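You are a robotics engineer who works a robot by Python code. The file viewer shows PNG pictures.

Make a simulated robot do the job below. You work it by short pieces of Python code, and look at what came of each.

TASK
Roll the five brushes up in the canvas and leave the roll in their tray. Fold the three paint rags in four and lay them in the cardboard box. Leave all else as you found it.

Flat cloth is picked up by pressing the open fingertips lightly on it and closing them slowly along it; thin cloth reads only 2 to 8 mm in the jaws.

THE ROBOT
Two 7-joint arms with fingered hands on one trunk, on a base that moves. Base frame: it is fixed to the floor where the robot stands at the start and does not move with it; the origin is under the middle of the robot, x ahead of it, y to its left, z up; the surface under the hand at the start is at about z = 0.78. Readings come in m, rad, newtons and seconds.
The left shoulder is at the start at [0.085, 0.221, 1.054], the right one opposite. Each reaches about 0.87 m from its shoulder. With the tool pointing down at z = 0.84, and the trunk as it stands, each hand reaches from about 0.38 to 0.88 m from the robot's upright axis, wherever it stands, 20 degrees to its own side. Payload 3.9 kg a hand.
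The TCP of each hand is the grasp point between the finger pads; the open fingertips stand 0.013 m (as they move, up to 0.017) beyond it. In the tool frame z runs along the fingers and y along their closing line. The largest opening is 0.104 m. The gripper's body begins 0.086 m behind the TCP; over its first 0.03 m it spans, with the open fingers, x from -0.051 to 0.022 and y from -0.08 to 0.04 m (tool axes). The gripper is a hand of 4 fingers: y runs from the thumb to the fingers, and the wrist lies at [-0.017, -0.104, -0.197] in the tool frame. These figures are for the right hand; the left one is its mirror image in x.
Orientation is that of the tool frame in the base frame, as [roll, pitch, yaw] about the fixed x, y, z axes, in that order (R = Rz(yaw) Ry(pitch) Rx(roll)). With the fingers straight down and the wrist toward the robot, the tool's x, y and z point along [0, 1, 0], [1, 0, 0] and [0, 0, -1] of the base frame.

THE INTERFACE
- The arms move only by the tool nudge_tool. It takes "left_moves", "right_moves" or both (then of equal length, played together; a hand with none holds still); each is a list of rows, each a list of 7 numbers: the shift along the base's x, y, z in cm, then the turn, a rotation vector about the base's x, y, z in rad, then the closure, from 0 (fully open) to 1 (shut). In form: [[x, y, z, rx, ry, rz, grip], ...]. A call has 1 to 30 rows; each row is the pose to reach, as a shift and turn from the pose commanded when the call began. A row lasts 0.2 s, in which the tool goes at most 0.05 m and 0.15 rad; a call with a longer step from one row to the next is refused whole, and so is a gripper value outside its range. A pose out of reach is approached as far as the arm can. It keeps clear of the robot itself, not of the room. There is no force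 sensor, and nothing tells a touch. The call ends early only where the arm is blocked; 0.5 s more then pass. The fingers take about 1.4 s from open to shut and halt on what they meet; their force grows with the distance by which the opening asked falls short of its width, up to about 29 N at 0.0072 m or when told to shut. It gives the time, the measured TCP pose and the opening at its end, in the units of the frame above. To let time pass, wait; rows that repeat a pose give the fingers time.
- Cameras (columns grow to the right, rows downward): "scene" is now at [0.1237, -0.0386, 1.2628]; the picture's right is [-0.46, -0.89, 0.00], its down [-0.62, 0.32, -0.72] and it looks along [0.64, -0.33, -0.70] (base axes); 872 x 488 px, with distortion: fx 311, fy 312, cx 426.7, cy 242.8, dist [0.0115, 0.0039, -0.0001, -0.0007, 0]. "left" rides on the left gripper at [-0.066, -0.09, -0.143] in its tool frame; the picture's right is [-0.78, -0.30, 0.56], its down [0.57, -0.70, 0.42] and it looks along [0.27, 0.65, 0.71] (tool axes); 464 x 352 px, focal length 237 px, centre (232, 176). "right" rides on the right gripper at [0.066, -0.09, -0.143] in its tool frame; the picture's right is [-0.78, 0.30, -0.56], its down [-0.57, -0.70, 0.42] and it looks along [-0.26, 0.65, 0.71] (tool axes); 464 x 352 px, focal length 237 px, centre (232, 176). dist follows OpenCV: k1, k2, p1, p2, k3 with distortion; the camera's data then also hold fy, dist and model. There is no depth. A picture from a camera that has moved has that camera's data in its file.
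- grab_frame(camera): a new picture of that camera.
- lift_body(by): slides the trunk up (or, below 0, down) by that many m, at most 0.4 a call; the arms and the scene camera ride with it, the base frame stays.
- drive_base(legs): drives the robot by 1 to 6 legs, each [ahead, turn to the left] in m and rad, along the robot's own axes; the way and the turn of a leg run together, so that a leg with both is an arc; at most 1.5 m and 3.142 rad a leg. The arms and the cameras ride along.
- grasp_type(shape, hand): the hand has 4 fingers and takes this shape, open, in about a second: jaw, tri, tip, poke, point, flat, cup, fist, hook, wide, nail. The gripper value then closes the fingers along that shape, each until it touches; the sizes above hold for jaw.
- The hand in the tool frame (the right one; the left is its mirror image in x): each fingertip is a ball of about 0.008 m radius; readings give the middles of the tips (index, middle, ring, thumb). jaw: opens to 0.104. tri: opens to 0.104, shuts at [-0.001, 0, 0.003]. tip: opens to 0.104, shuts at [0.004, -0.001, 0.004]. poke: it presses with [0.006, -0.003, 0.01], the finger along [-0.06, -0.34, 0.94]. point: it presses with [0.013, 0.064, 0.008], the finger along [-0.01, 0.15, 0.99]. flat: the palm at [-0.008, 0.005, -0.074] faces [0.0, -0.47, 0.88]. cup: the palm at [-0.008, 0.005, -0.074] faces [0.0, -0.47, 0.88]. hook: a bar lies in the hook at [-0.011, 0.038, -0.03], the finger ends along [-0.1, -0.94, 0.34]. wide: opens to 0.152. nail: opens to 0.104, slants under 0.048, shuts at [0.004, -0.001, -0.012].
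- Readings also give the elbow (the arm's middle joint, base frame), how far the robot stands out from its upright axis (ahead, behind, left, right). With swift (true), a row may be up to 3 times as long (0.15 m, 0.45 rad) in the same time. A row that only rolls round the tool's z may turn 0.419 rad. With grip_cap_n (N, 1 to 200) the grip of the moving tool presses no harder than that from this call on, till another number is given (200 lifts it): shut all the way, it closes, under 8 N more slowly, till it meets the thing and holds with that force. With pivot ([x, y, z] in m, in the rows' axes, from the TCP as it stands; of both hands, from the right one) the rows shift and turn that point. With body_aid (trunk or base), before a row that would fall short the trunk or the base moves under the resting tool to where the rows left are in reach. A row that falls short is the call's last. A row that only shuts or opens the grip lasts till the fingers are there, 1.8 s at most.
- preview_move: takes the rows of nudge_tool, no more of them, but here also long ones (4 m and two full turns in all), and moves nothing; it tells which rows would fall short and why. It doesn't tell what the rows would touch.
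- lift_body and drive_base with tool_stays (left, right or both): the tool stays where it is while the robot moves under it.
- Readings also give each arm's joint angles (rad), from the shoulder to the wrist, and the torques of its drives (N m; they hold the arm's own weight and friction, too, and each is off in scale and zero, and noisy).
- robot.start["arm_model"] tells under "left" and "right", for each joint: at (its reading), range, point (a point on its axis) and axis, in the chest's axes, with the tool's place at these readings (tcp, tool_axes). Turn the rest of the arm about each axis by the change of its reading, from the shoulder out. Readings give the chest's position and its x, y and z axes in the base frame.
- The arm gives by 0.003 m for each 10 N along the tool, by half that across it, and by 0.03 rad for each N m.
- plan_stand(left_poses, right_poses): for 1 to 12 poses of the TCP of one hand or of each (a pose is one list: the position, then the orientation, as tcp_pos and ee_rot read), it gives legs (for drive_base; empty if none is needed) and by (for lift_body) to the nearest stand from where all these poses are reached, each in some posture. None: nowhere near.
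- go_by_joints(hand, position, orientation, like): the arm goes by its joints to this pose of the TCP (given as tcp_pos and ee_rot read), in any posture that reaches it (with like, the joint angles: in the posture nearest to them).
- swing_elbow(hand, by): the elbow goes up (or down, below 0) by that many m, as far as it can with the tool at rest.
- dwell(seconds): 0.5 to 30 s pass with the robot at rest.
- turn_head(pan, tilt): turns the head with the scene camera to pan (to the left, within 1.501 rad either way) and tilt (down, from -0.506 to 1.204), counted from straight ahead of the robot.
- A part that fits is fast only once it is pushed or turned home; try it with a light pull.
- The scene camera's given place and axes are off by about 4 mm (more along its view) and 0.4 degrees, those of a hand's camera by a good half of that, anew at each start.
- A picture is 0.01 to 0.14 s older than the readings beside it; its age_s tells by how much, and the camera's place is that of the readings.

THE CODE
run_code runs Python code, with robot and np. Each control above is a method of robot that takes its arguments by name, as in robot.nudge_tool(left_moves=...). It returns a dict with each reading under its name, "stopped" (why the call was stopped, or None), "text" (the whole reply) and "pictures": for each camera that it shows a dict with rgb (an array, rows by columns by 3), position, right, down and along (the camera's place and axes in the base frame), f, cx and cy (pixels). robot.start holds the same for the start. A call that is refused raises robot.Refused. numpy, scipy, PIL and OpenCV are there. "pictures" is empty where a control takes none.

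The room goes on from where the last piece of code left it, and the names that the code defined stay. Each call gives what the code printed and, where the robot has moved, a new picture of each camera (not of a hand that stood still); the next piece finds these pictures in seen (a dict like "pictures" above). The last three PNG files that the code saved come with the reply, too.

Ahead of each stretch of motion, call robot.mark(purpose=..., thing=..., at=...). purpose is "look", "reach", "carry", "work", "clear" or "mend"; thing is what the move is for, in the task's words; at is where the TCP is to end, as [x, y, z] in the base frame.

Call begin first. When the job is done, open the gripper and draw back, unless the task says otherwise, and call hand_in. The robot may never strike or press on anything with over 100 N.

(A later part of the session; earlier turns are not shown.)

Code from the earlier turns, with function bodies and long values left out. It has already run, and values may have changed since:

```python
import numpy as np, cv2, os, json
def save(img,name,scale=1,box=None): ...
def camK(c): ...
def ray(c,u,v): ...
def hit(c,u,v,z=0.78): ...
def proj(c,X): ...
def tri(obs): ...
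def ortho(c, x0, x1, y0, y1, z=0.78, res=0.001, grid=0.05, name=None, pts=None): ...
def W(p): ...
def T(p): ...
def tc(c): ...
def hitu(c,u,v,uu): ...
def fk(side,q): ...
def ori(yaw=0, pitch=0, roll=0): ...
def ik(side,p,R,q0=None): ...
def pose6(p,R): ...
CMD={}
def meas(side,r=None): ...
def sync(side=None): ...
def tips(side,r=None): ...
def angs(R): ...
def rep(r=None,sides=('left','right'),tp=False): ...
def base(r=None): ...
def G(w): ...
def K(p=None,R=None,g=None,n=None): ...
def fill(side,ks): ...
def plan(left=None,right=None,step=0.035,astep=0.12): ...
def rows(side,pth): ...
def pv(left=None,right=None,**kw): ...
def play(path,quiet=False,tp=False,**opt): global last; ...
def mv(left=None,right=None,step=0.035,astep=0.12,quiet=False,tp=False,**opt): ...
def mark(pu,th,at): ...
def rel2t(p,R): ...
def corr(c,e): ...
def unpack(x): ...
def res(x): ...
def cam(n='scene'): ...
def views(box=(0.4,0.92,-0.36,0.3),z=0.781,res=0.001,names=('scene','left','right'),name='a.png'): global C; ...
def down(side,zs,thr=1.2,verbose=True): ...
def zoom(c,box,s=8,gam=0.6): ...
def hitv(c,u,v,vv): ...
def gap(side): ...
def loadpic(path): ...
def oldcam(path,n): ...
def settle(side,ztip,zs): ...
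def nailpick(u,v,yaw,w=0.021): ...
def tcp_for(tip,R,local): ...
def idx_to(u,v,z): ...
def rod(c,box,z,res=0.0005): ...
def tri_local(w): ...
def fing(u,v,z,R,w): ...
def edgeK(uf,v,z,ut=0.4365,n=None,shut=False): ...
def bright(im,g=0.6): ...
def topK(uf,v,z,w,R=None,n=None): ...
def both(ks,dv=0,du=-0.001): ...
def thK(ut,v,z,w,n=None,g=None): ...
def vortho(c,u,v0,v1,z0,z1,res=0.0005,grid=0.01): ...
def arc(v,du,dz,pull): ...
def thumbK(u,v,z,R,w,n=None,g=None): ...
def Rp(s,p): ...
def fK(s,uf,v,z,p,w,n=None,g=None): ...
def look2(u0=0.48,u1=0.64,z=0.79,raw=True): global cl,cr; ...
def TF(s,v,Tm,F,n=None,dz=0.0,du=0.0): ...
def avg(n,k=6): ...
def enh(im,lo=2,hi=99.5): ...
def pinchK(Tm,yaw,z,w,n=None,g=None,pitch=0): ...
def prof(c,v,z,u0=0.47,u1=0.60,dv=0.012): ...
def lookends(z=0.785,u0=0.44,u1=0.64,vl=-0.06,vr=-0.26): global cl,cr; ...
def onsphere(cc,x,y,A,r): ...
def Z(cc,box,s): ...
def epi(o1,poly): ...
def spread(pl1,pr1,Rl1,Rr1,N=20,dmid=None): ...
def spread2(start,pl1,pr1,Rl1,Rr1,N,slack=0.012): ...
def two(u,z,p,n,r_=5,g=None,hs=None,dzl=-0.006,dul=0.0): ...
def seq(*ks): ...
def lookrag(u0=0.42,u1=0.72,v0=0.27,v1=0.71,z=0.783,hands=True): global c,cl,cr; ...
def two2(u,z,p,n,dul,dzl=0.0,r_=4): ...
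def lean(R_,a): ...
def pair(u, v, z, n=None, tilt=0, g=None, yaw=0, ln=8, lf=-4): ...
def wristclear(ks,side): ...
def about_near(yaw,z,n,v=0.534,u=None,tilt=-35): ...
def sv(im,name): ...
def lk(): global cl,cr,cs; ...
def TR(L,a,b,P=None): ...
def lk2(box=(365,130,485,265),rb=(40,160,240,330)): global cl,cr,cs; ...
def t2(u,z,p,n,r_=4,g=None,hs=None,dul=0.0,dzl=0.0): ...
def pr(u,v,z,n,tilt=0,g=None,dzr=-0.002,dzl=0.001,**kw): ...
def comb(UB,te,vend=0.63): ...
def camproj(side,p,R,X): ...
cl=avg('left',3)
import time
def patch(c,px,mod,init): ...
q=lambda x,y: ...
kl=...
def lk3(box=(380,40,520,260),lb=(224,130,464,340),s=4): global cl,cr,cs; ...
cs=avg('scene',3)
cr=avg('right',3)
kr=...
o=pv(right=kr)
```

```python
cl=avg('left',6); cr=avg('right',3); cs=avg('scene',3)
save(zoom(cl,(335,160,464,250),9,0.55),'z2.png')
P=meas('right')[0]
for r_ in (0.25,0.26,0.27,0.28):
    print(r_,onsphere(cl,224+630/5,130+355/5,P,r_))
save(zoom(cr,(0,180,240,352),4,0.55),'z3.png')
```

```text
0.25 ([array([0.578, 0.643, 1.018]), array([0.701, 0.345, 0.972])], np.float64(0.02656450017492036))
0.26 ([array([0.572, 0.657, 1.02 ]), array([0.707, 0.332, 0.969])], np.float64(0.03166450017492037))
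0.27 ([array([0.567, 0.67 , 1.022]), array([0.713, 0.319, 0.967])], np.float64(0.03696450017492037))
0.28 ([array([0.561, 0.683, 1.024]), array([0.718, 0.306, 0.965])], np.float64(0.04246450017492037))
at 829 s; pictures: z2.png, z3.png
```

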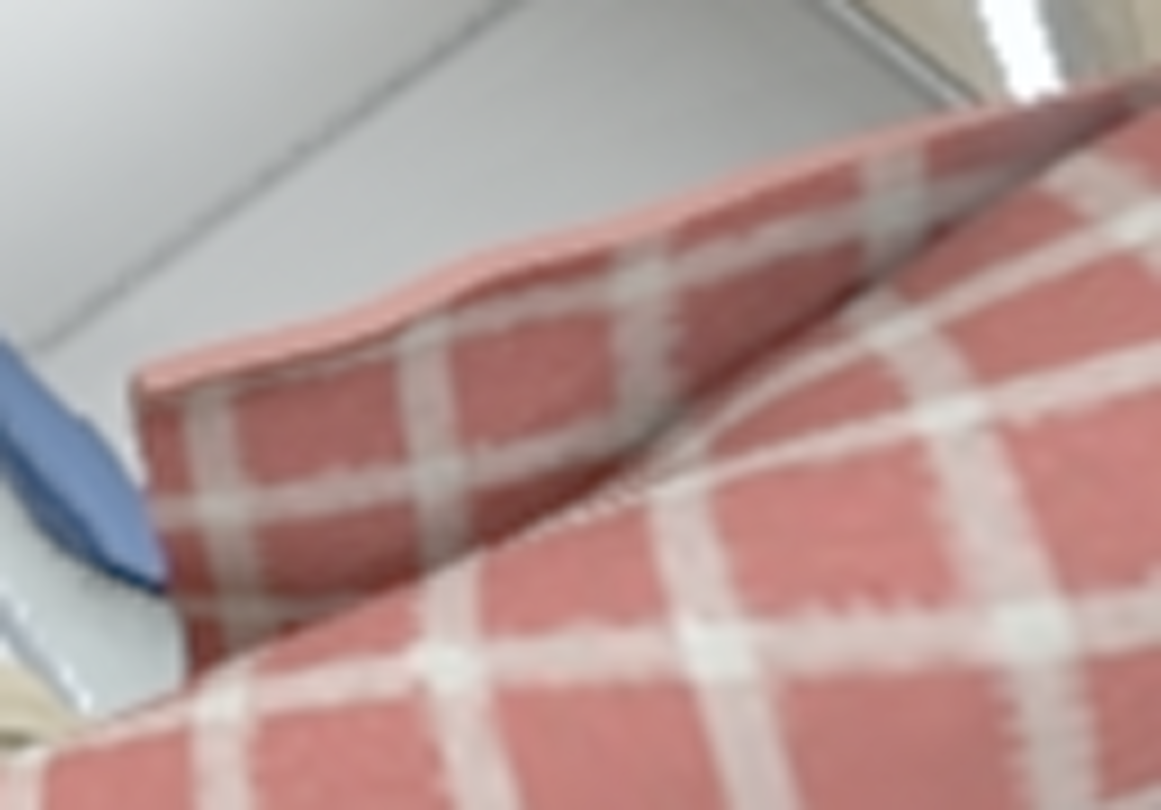

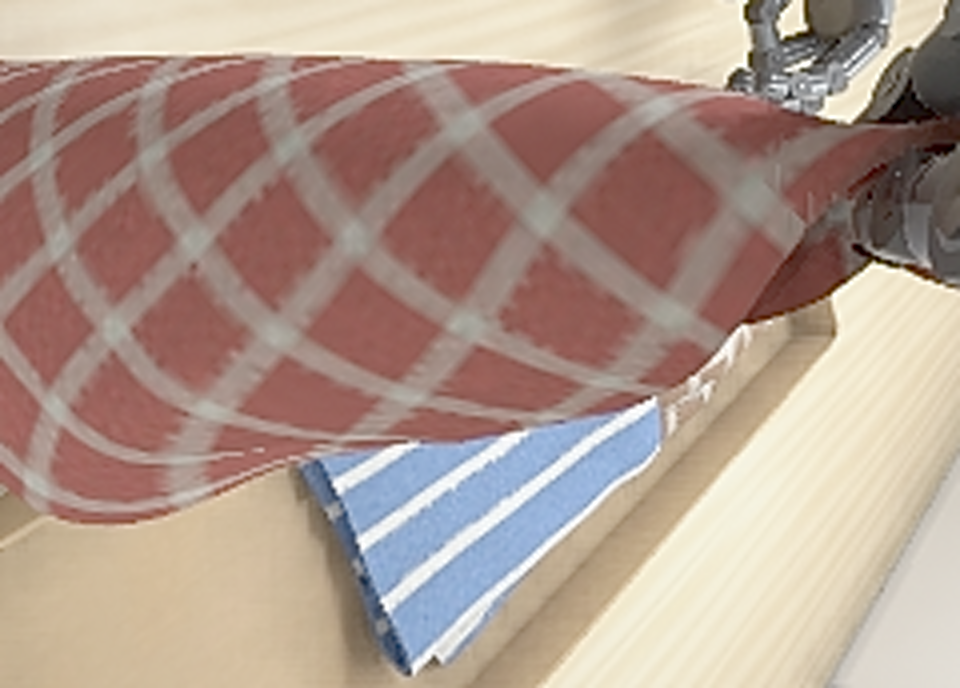

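```python
b=Z(cl,(335,160),9)
T_=0.0305
px=[b(*p)[1:] for p in [(207,400),(424,340),(638,283),(893,212),(222,512),(440,478),(645,428),(242,615)]]
mod=[(0,0),(T_,0),(2*T_,0),(3*T_,0),(0,T_),(T_,T_),(2*T_,T_),(0,2*T_)]
for c_,p_,R_ in patch(cl,px,mod,[0.66,0.45,0.98])[:3]:
    print(round(c_,2),p_,'eBC',R_[:,0],'eBA',R_[:,1],'n',R_[:,2],np.linalg.norm(p_-P))
print(cl['position'],T(cl['position']) if 'T' in globals() else '')
```

```text
4.55 [0.645  0.4599 0.9948] eBC [-0.2397 -0.3687  0.8981] eBA [-0.2447 -0.8723 -0.4234] n [ 0.9395 -0.3213  0.1189] 0.18541724435377757
17.65 [0.6603 0.4172 0.9917] eBC [-0.3702 -0.0171  0.9288] eBA [-0.7383  0.6122 -0.283 ] n [-0.5637 -0.7905 -0.2393] 0.19514646752993914
[0.5107 0.8044 1.0432] [0.3198 0.8975 1.0432]
at 829 s; pictures: none, as the robot has not moved
```

```python
c0=cl
PB=np.array([0.642,0.450,0.998]); R=ori(-19,0,-76)
mark('reach','red rag corner',list(PB))
kl=[K([0.655,0.60,1.0],ori(-12,0,-76),G(0.03),4),K(PB-0.075*R[:,2]+[0.004,0,0],R,None,4)]
o=pv(left=kl); print(o['text'][:30])
if 'every row' in o['text']:
    mv(left=kl,tp=True)
cl=avg('left',6); cs=avg('scene',3)
save(zoom(cl,(200,120,400,300),5,0.55),'z2.png')
save(zoom(cs,(350,100,490,260),6,0.55),'z1.png')
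```

```text
every row is in reach
left fingertips at the last pose, as now bent (base frame): [[0.785, 0.339, 1.025], [0.788, 0.343, 1.006], [0.792, 0.412, 1.002], [0.742, 0.37, 1.017]]
every row is in reach
left fin
left tcp [0.6675 0.5186 1.0173] err mm [-2.2 -0.2  1.2] ypr [-18.6  -0.4 -76. ] w 0.0295 elbow [0.29 0.76 1.  ]
   tips [[0.6865, 0.5044, 1.0244], [0.6883, 0.5099, 1.0055], [0.6797, 0.5774, 1.0009], [0.645, 0.5237, 1.0167]] 
   q [0.471, 0.307, -0.054, 1.529, 1.525, -1.189, 0.375] tau [13.87, 4.31, 4.15, 7.99, 0.71, 0.67, 0.22]
at 831 s; pictures: scene, left, z2.png, z1.png
```

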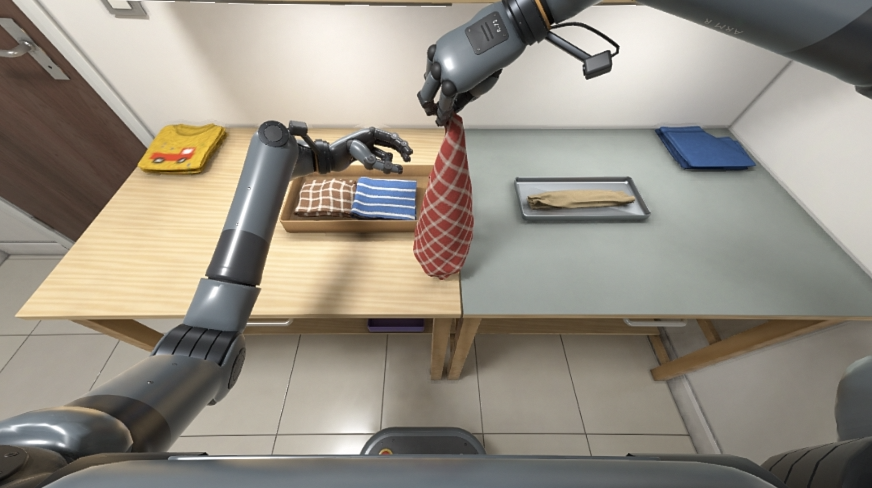

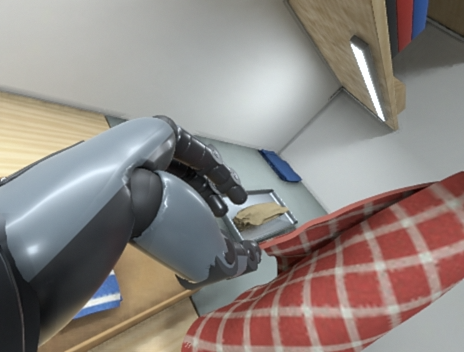

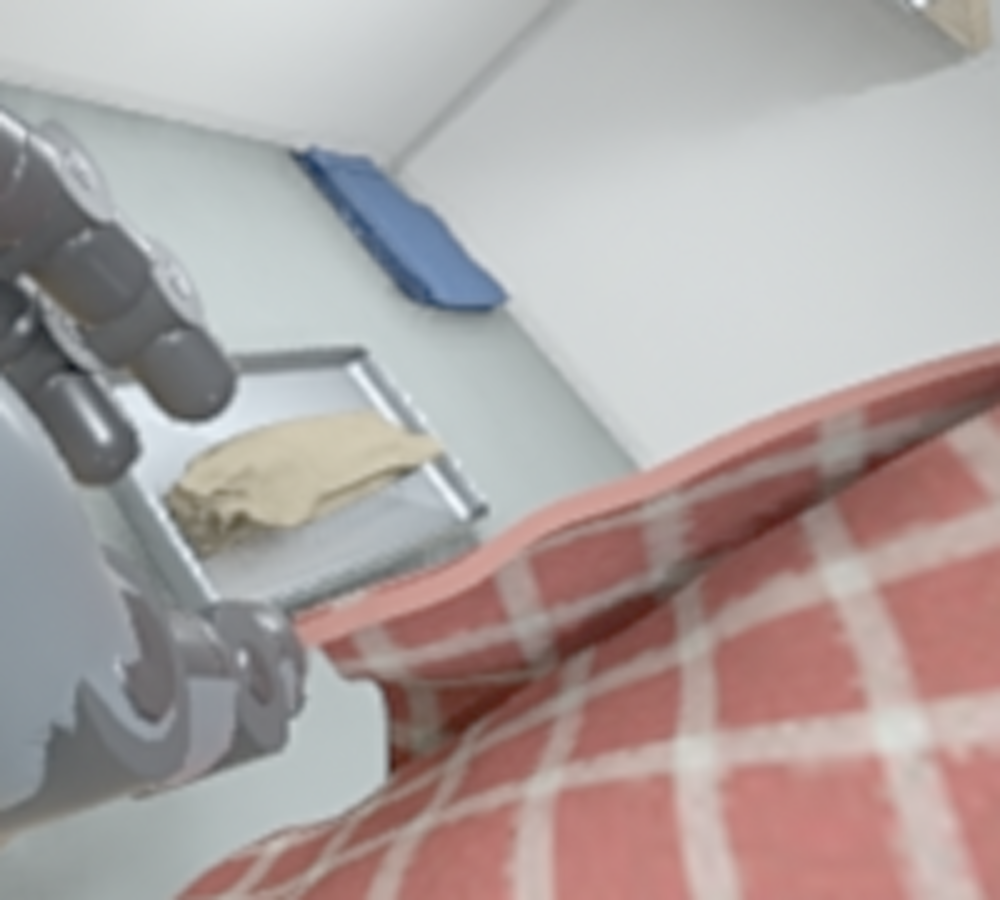

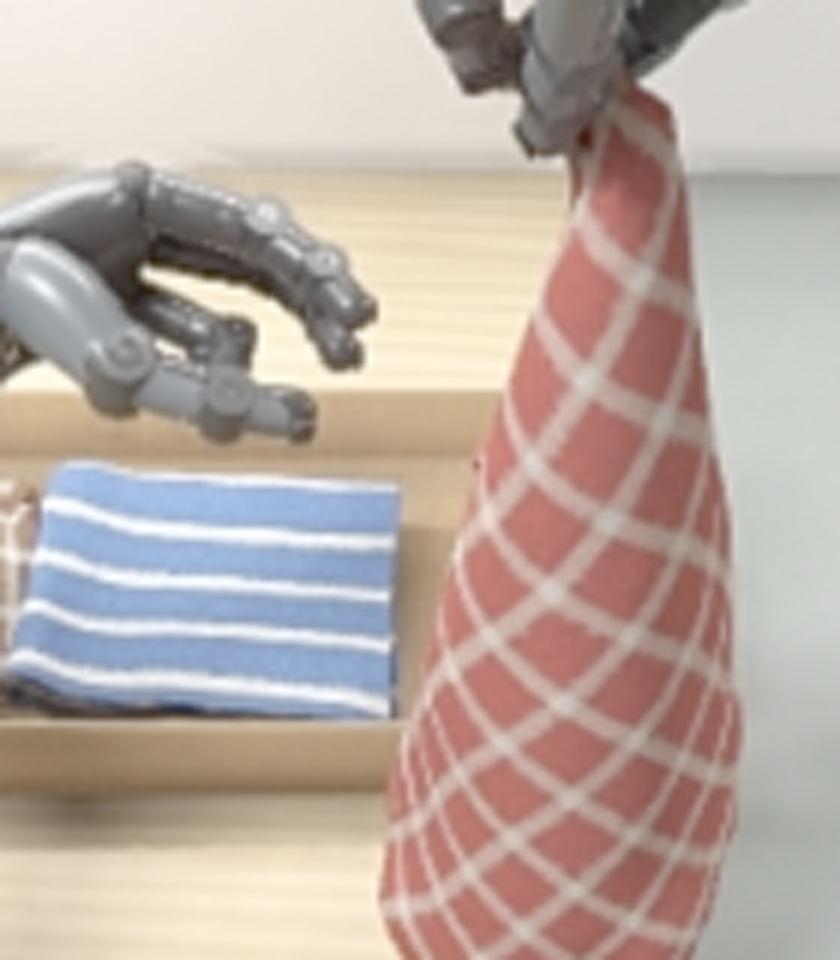

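```python
a=Z(c0,(335,160),9); b=Z(cl,(200,120),5); s_=Z(cs,(350,100),6)
print(tri([b(298,628),s_(476,465)]), tri([a(135,383),b(298,628),s_(476,465)]))
pts=TR([('B',(135,383),(298,628)),('x01',(222,512),(385,663)),('x11',(440,478),(528,612)),('x20',(638,283),(662,512)),('x30',(893,212),(842,447)),('x10',(424,340),(508,556)),('cone1',(955,415),(845,580)),('cone2',(1035,632),(903,737)),('cone3',(715,650),(693,750)),('cone4',(448,662),(540,783))],a,b,P)
```

```text
(array([0.6523, 0.4632, 0.9888]), [0.0007208522141030385, 0.0007208522141030301]) (array([0.6521, 0.4631, 0.9887]), [0.00043005058987911974, 0.0008967033814200847, 0.0005852738059145151])
B [0.6529 0.4606 0.988 ] 0.0002 0.194
x01 [0.6408 0.427  0.9806] 0.0003 0.198
x11 [0.6328 0.4097 1.0075] 0.001 0.173
x20 [0.6336 0.4302 1.0488] 0.0001 0.131
x30 [0.6255 0.421  1.0787] 0.0001 0.102
x10 [0.6426 0.4357 1.0217] 0.0004 0.159
cone1 [0.6045 0.4064 1.0632] 0.0031 0.116
cone2 [0.5772 0.3992 1.0505] 0.0027 0.13
cone3 [0.5935 0.4076 1.0189] 0.0028 0.157
cone4 [0.6055 0.4217 0.9922] 0.0004 0.181
at 831 s; pictures: none, as the robot has not moved
```

```python
R=ori(-18,0,-76)
kl=[K([0.661,0.478,1.002],R,G(0.027),3),K([0.6485,0.441,0.9975],R,None,4),K(None,None,1.0,4)]
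o=pv(left=kl); print(o['text'][:30])
if 'every row' in o['text']:
    mv(left=kl,tp=True)
cl=avg('left',4); cs=avg('scene',3)
save(zoom(cl,(180,120,400,320),5,0.55),'z2.png')
save(zoom(cs,(350,100,490,260),6,0.55),'z1.png')
```

```text
every row is in reach
left fingertips at the last pose, as now bent (base frame): [[0.744, 0.269, 1.006], [0.747, 0.274, 0.987], [0.753, 0.342, 0.983], [0.707, 0.296, 0.998]]
every row is in reach
left fin
left tcp [0.6473 0.4413 0.9993] err mm [-1.2  0.3  1.8] ypr [-17.2  -0.7 -75.9] w 0.0071 elbow [0.27 0.74 0.98]
   tips [[0.6574, 0.4327, 1.0056], [0.654, 0.4408, 0.9885], [0.6611, 0.5073, 0.985], [0.6429, 0.4424, 1.0]] 
   q [0.412, 0.223, -0.208, 1.614, 1.395, -1.028, 0.445] tau [13.39, 1.46, 3.65, 7.89, 0.51, 0.71, 0.22]
at 835 s; pictures: scene, left, z2.png, z1.png
```

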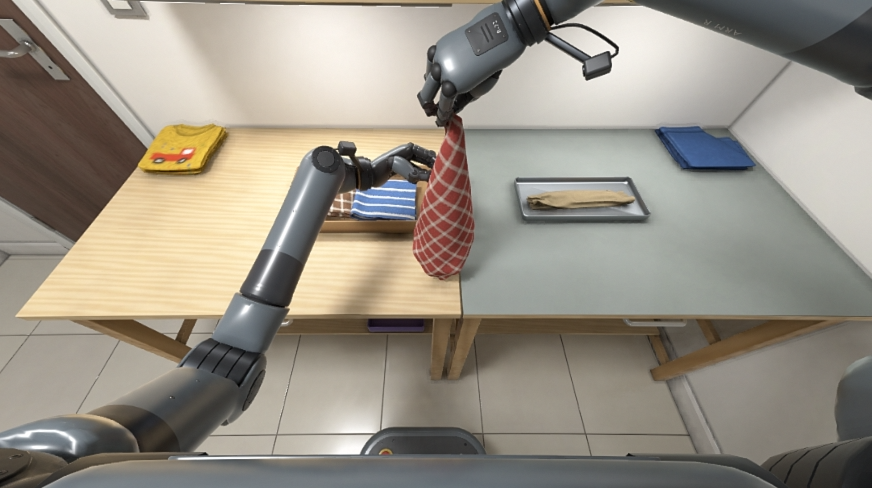

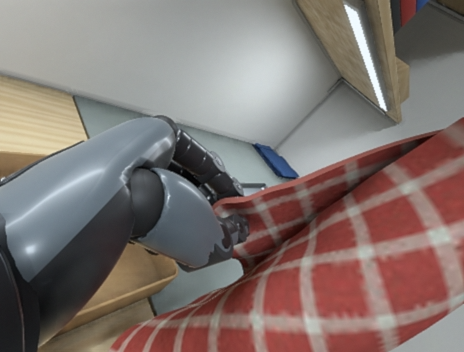

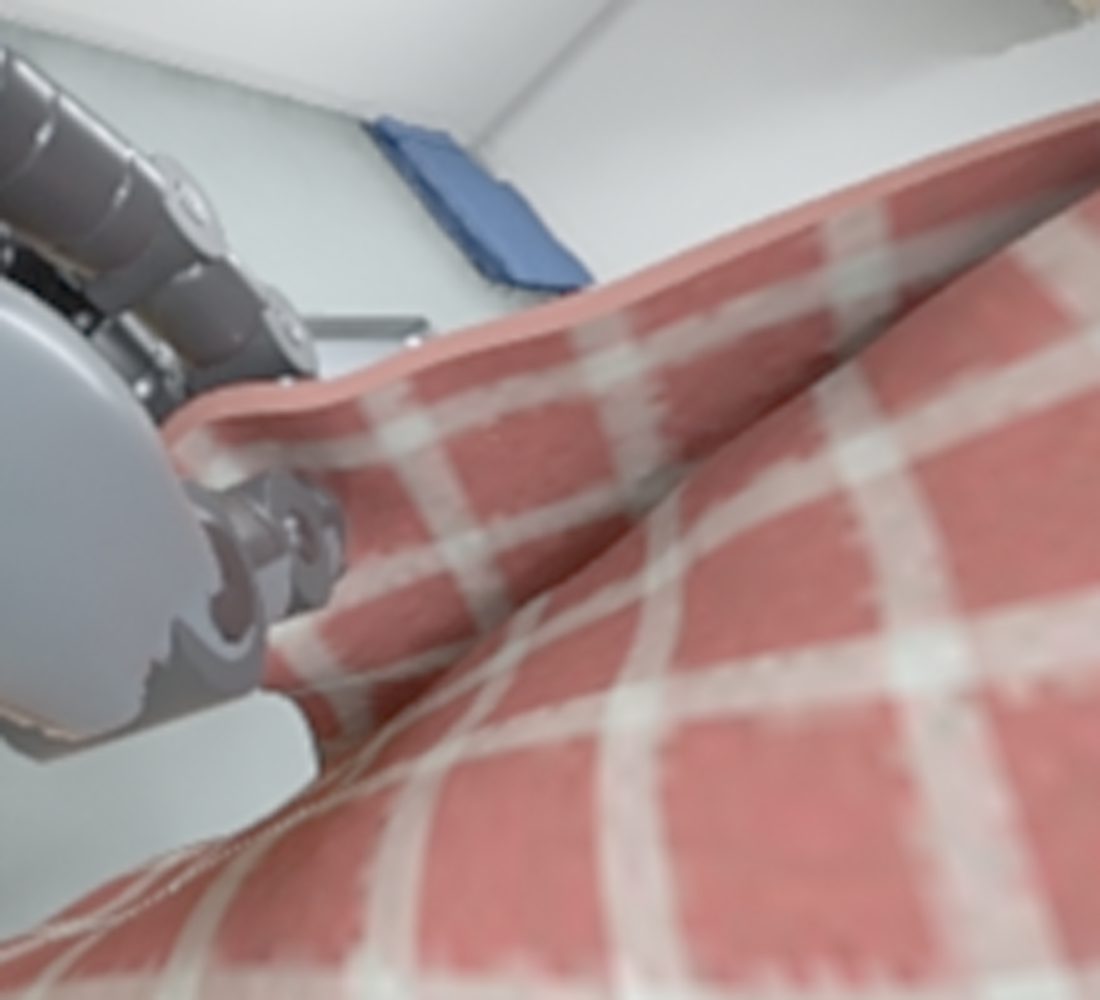

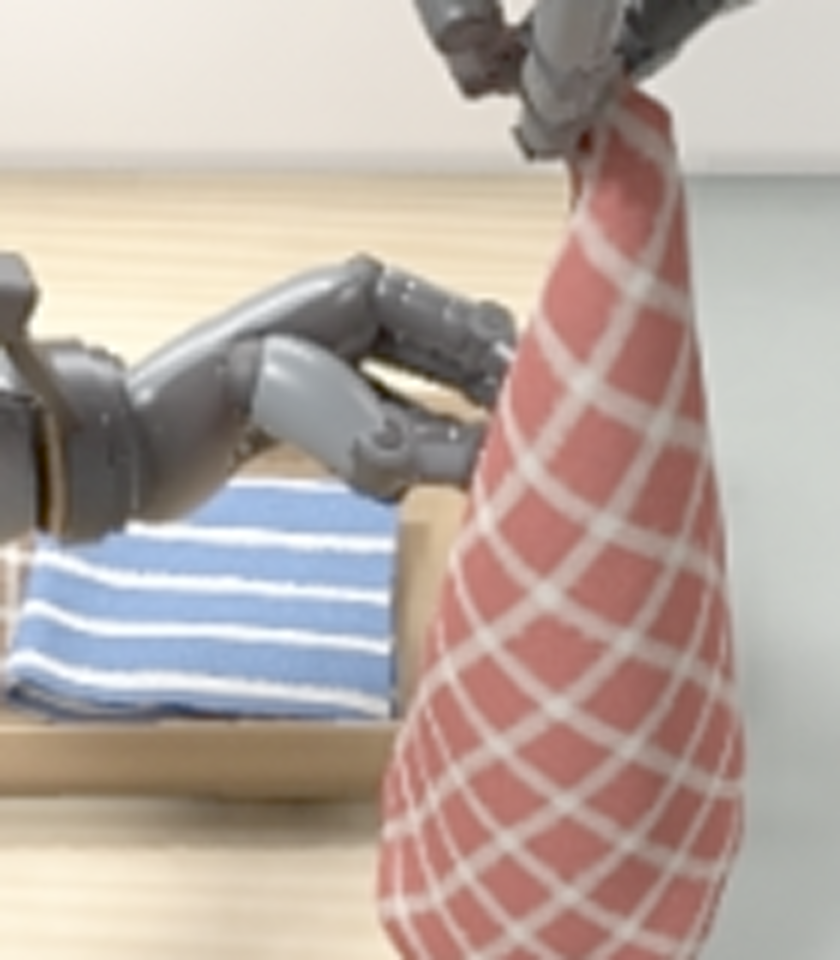

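```python
VC=0.485; HS=0.111
k=t2(0.505,1.115,-12,10)
kr=[K([0.575,0.43,1.175],ori(65,2,-18),None,8),K([0.55,0.41,1.155],ori(20,-4,-5),None,7),k[1]]
kl=[K([0.63,0.485,1.035],ori(-14,0,-62),None,8),K([0.58,0.54,1.08],ori(-8,-4,-38),None,7),k[0]]
o=pv(left=kl,right=kr); print(o['text'][:30])
if 'every row' in o['text']:
    mark('work','red rag',[0.505,VC,1.115])
    mv(left=kl,right=kr)
    cs=avg('scene',3); cr=avg('right',2); cl=avg('left',2)
    save(vortho(cs,0.505,0.30,0.68,0.76,1.18,res=0.0005,grid=0.02),'z1.png')
```

```text
every row is in reach
left fingertips at the last pose, as now bent (base frame): [[0.63, 0.459, 1.111], [0.63, 0.479, 1.112], [0.639, 0.501, 1.179], [0.619, 0.471, 1.116]]
right fingertips at the last pose, as now bent (base frame): [[0.579, 0.26, 1.11], [0.576, 0.242, 1.109], [0.575, 0.218, 1.176], [0.566, 0.254, 1.113]]
every row is in reach
left fin
left tcp [0.502  0.5944 1.118 ] err mm [-3.  -1.6  3. ] ypr [ -0.1 -12.   -3.9] w 0.003 elbow [0.32 0.9  1.14]
right tcp [0.504  0.3747 1.1136] err mm [-1.   0.7 -1.4] ypr [ -0.1 -12.    4. ] w 0.0001 elbow [0.28 0.03 1.37]
at 844 s; pictures: scene, right, left, z1.png
```

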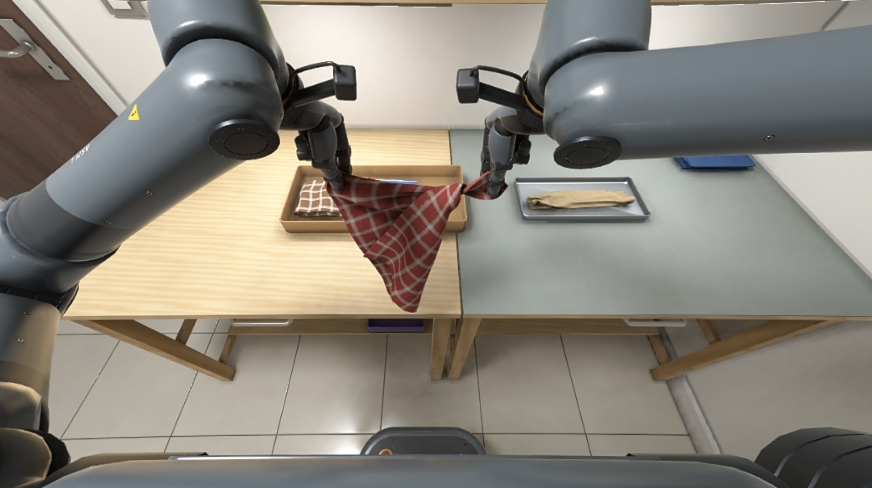

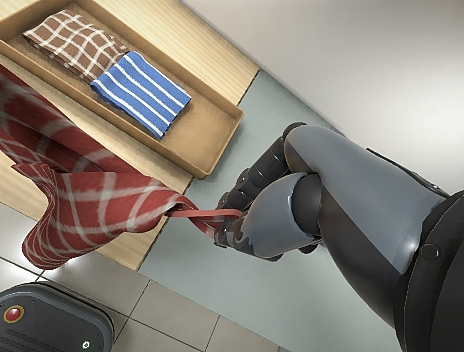

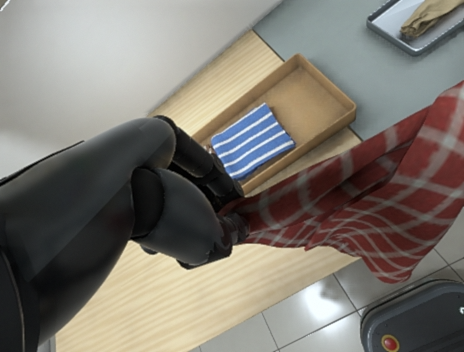

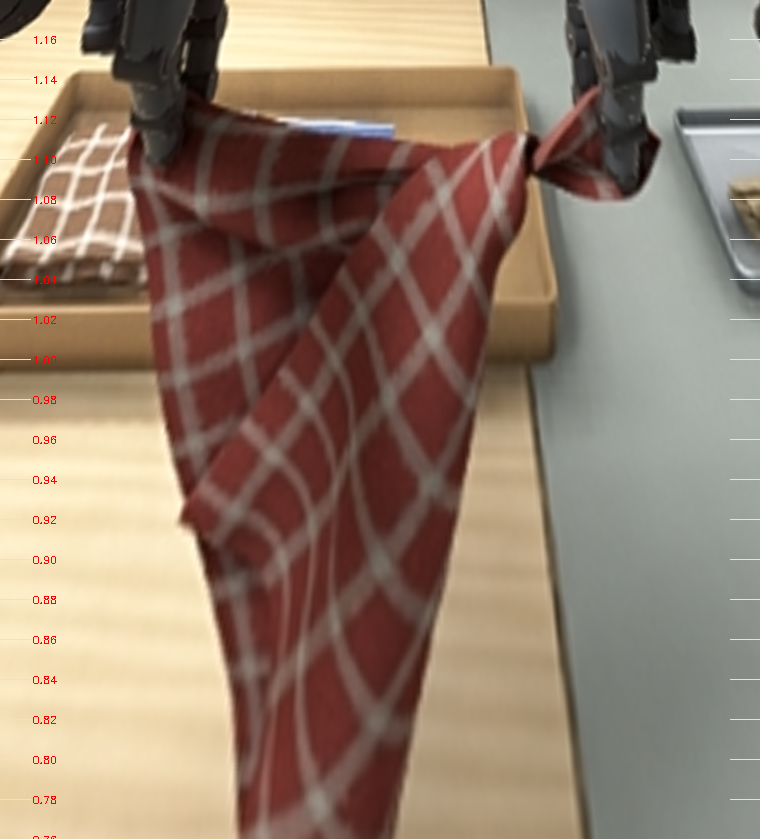

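```python
mark('mend','red rag',[0.585,0.43,0.99])
kl=[K([0.54,0.57,1.16],ori(-15,-10,8),None,5),K([0.595,0.51,1.19],ori(-45,-5,28),None,7),K(None,None,None,3),K([0.60,0.505,1.19],ori(-55,-3,32),None,6)]
kr=[K([0.53,0.385,1.07],ori(0,-5,30),None,5),K([0.60,0.42,1.0],ori(5,0,72),None,7),K(None,None,G(0.036),3),K([0.60,0.28,0.965],ori(5,0,78),None,6)]
o=pv(left=kl,right=kr); print(o['text'][:30])
if 'every row' in o['text']:
    mv(left=kl,right=kr)
lk2((355,80,495,260),(0,110,260,330))
```

```text
every row is in reach
left fingertips at the last pose, as now bent (base frame): [[0.695, 0.348, 1.183], [0.707, 0.358, 1.195], [0.686, 0.358, 1.263], [0.694, 0.364, 1.191]]
right fingertips at the last pose, as now bent (base frame): [[0.651, 0.145, 0.971], [0.652, 0.142, 0.953], [0.632, 0.073, 0.949], [0.639, 0.145, 0.962]]
every row is in reach
left fin
left tcp [0.5991 0.5053 1.1917] err mm [-0.9  0.3  1.7] ypr [-54.9  -2.7  31.9] w 0.0025 elbow [0.38 0.85 1.26]
right tcp [0.5997 0.2786 0.9641] err mm [-0.3 -1.4 -0.9] ypr [ 5.3  0.4 78. ] w 0.0381 elbow [ 0.25 -0.01  1.21]
at 850 s; pictures: scene, right, left, z1.png, z2.png
```

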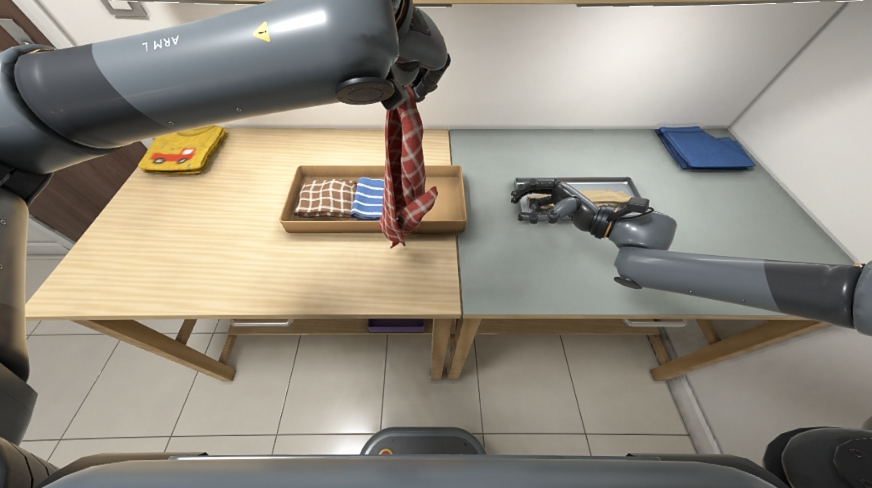

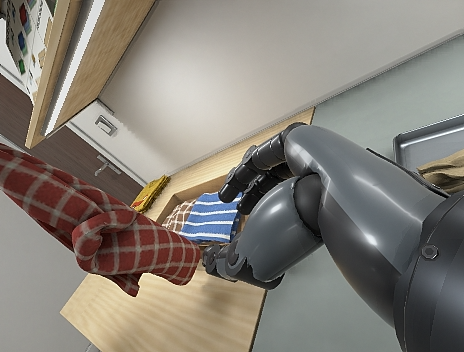

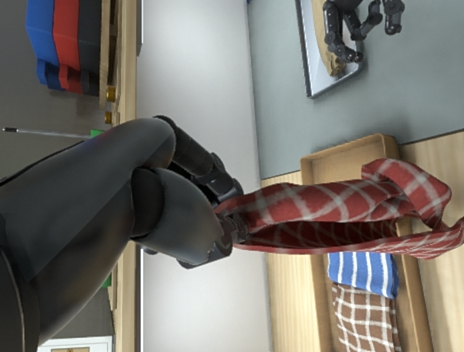

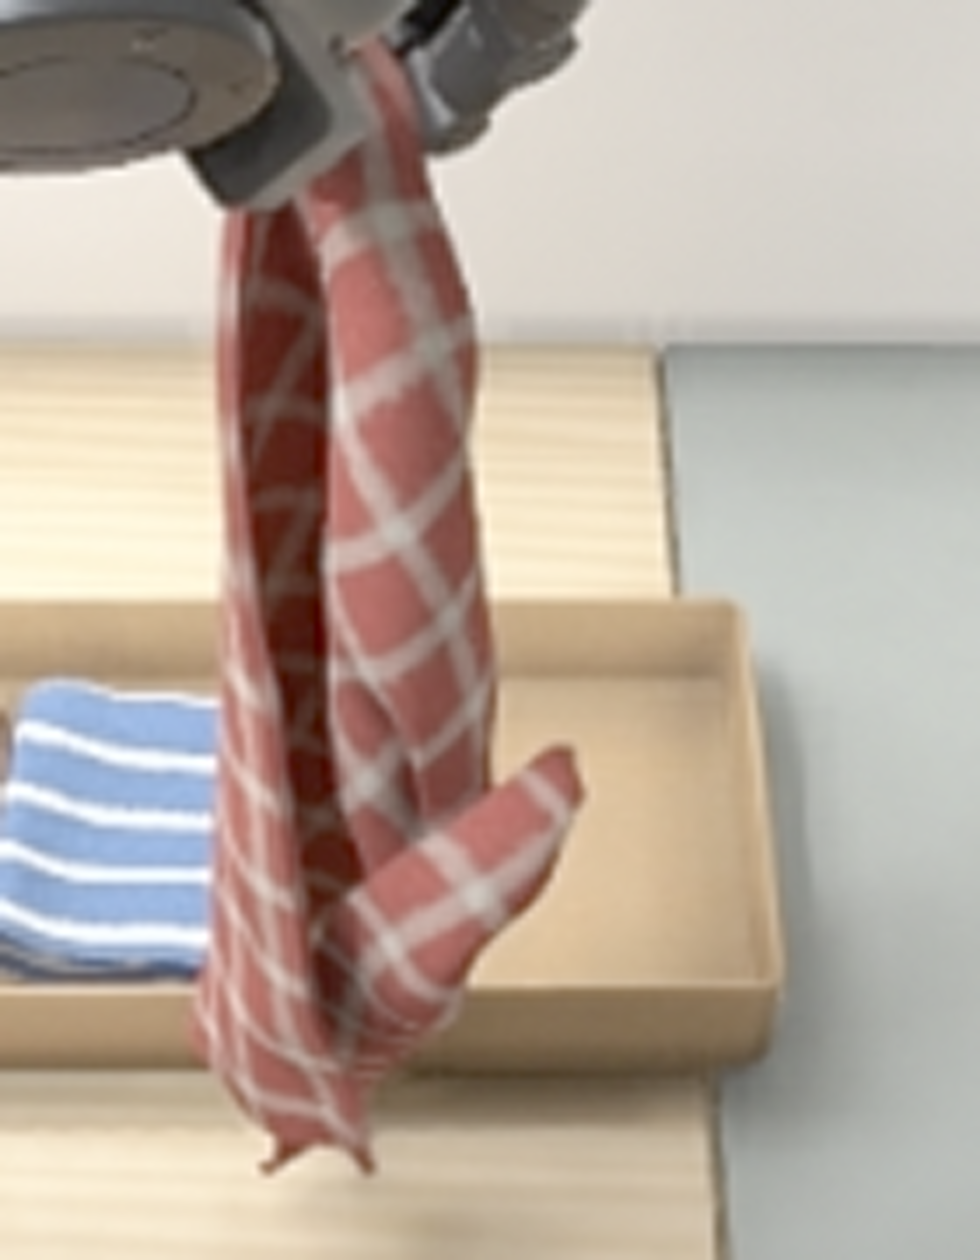

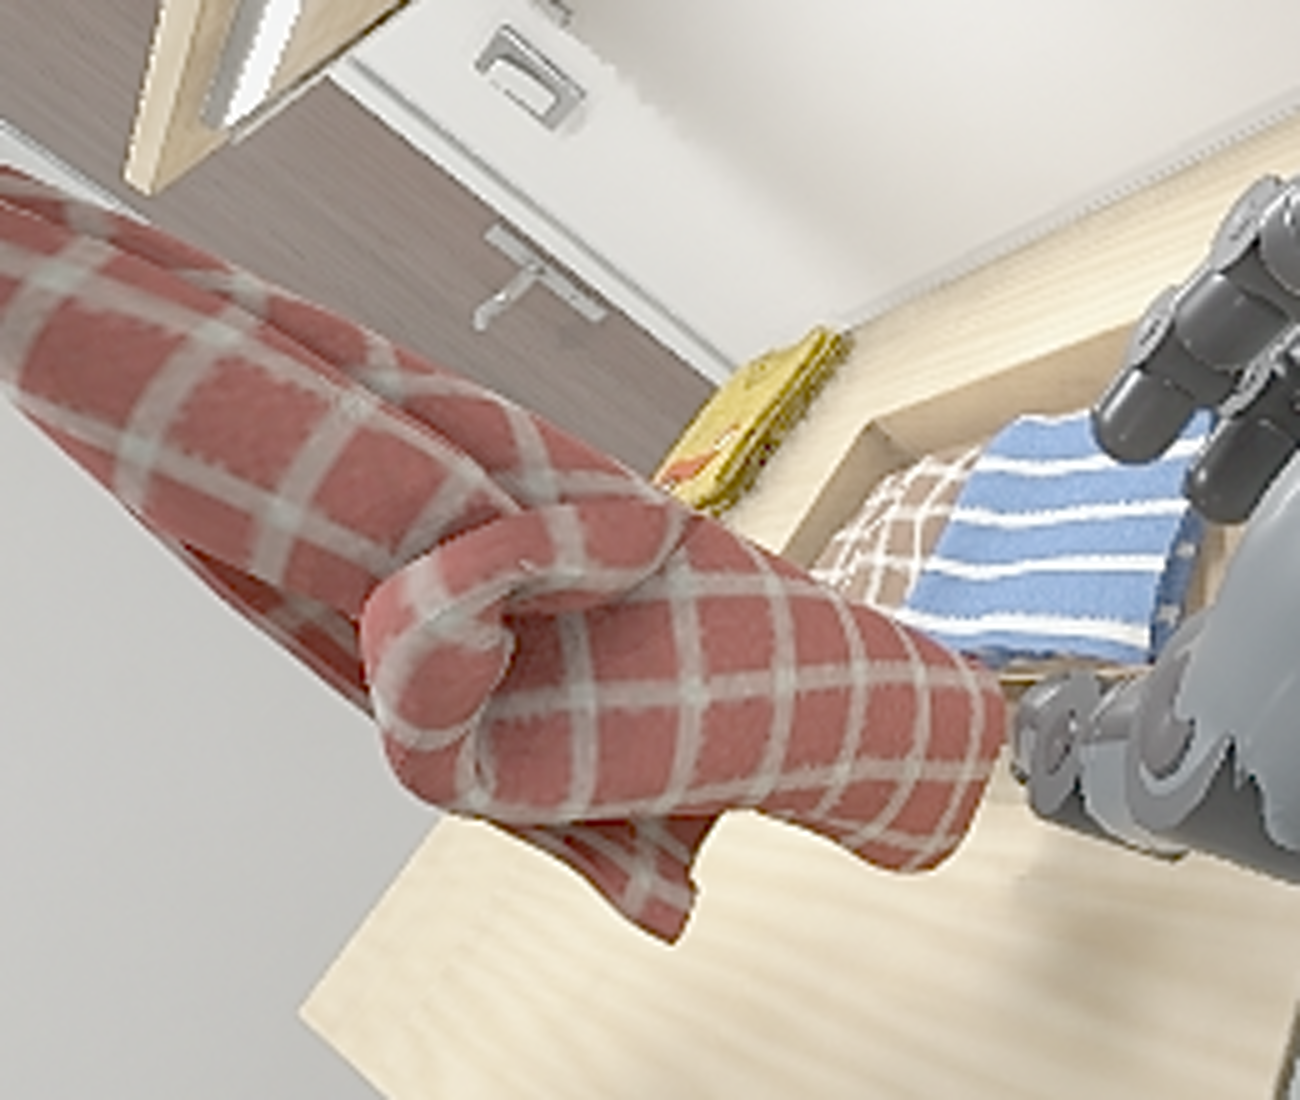

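```python
time.sleep(2)
cs=avg('scene',4); cr=avg('right',4); cl=avg('left',4)
save(zoom(cs,(375,165,450,255),11,0.5),'z1.png')
save(zoom(cr,(55,185,165,305),9,0.45),'z2.png')
save(zoom(cl,(340,145,464,270),8,0.5),'z3.png')
```

```text
at 853 s; pictures: z1.png, z2.png, z3.png
```

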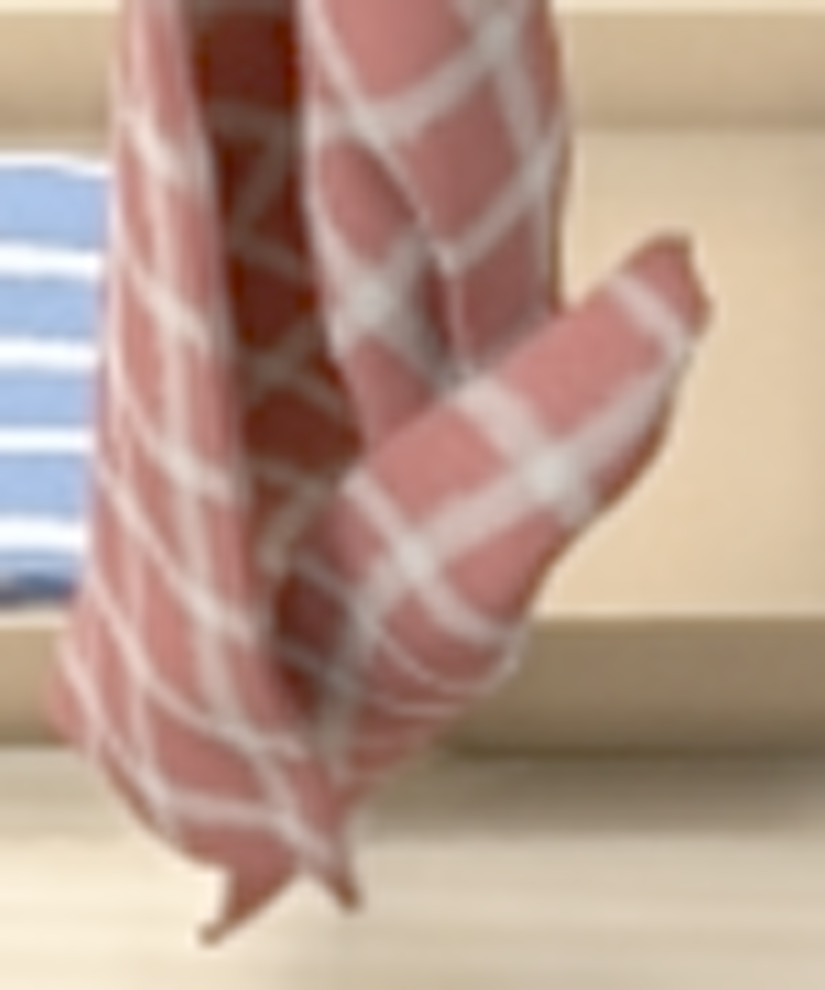

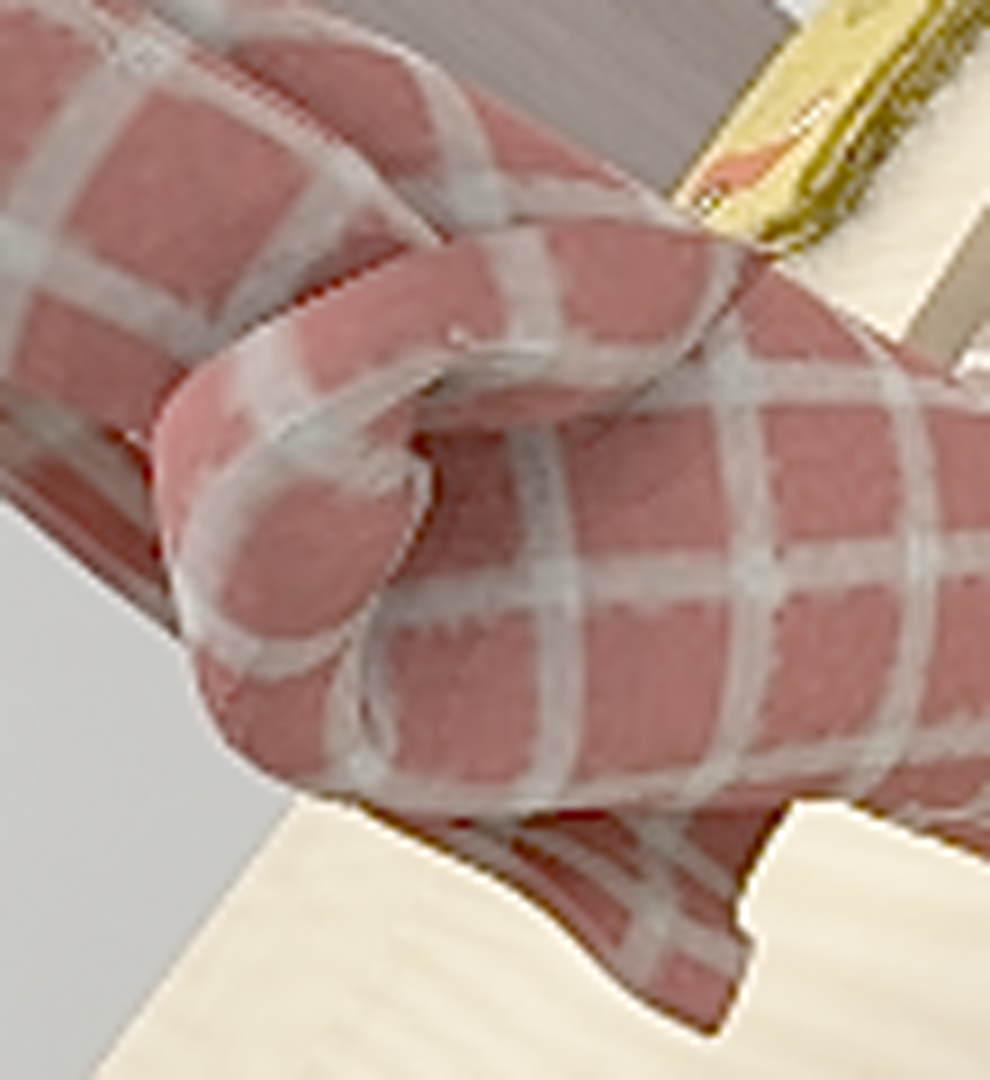

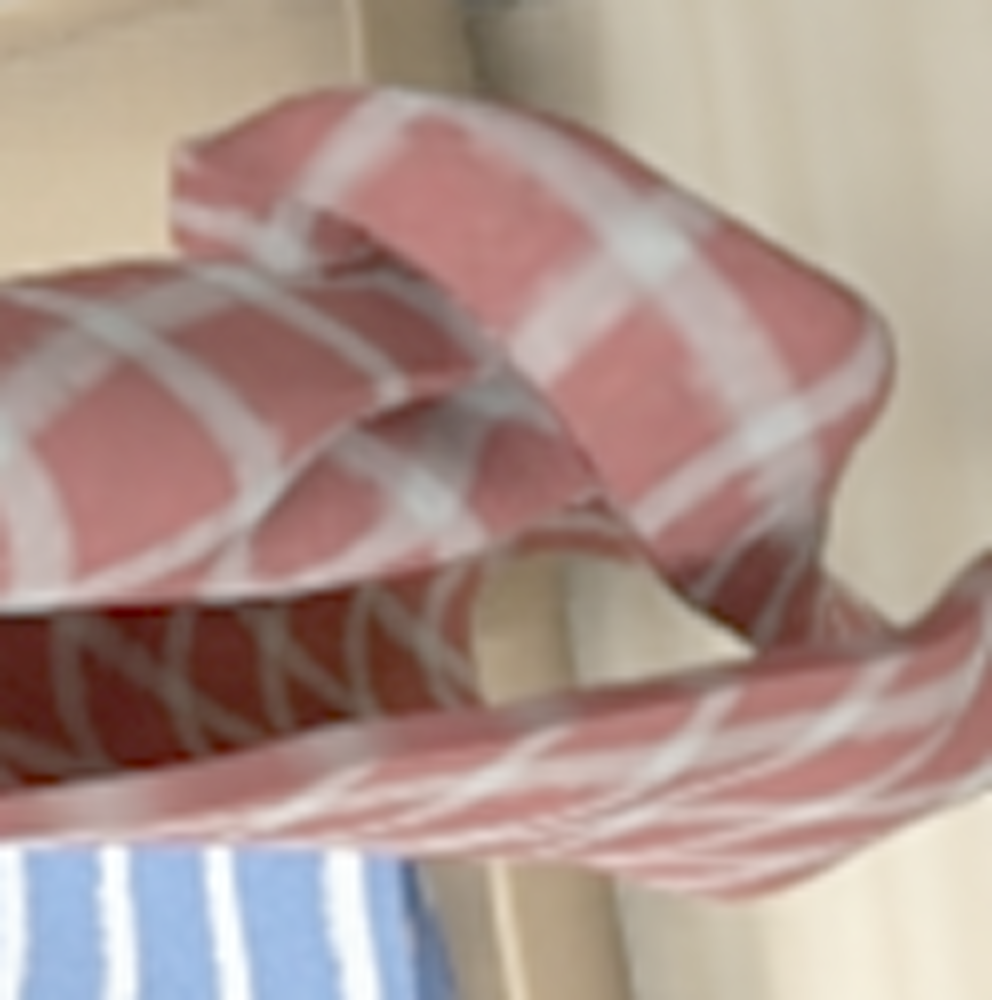

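```python
p=np.array(CMD['left'][0])
kl=[K(p+[0,0,0.05],None,None,1),K(p+[0,0,0.12],None,None,1),K(p+[0,0,0.0],None,None,1),K(p+[0,0,0.12],None,None,1),K(p+[0,0,0.0],None,None,1),K(p+[0,0,0.12],None,None,1),K(p,None,None,1),K(p,None,None,1)]
o=pv(left=[K(p+[0,0,0.12],None,None,4)]); print(o['text'][:30])
try:
    mv(left=kl,step=0.15,astep=0.4,swift=True)
except Exception as e: print('ERR',e)
lk2((355,80,495,260),(0,110,260,330))
```

```text
every row is in reach
left fingertips at the last pose, as now bent (base frame): [[0.695, 0.348, 1.303], [0.707, 0.358, 1.315], [0.686, 0.358, 1.383], [0.694, 0.363, 1.312]]
every row is in reach
left fin
left tcp [0.6016 0.5058 1.1918] err mm [1.6 0.8 1.8] ypr [-54.7  -2.8  31.9] w 0.0025 elbow [0.38 0.85 1.27]
at 860 s; pictures: scene, z1.png, z2.png
```

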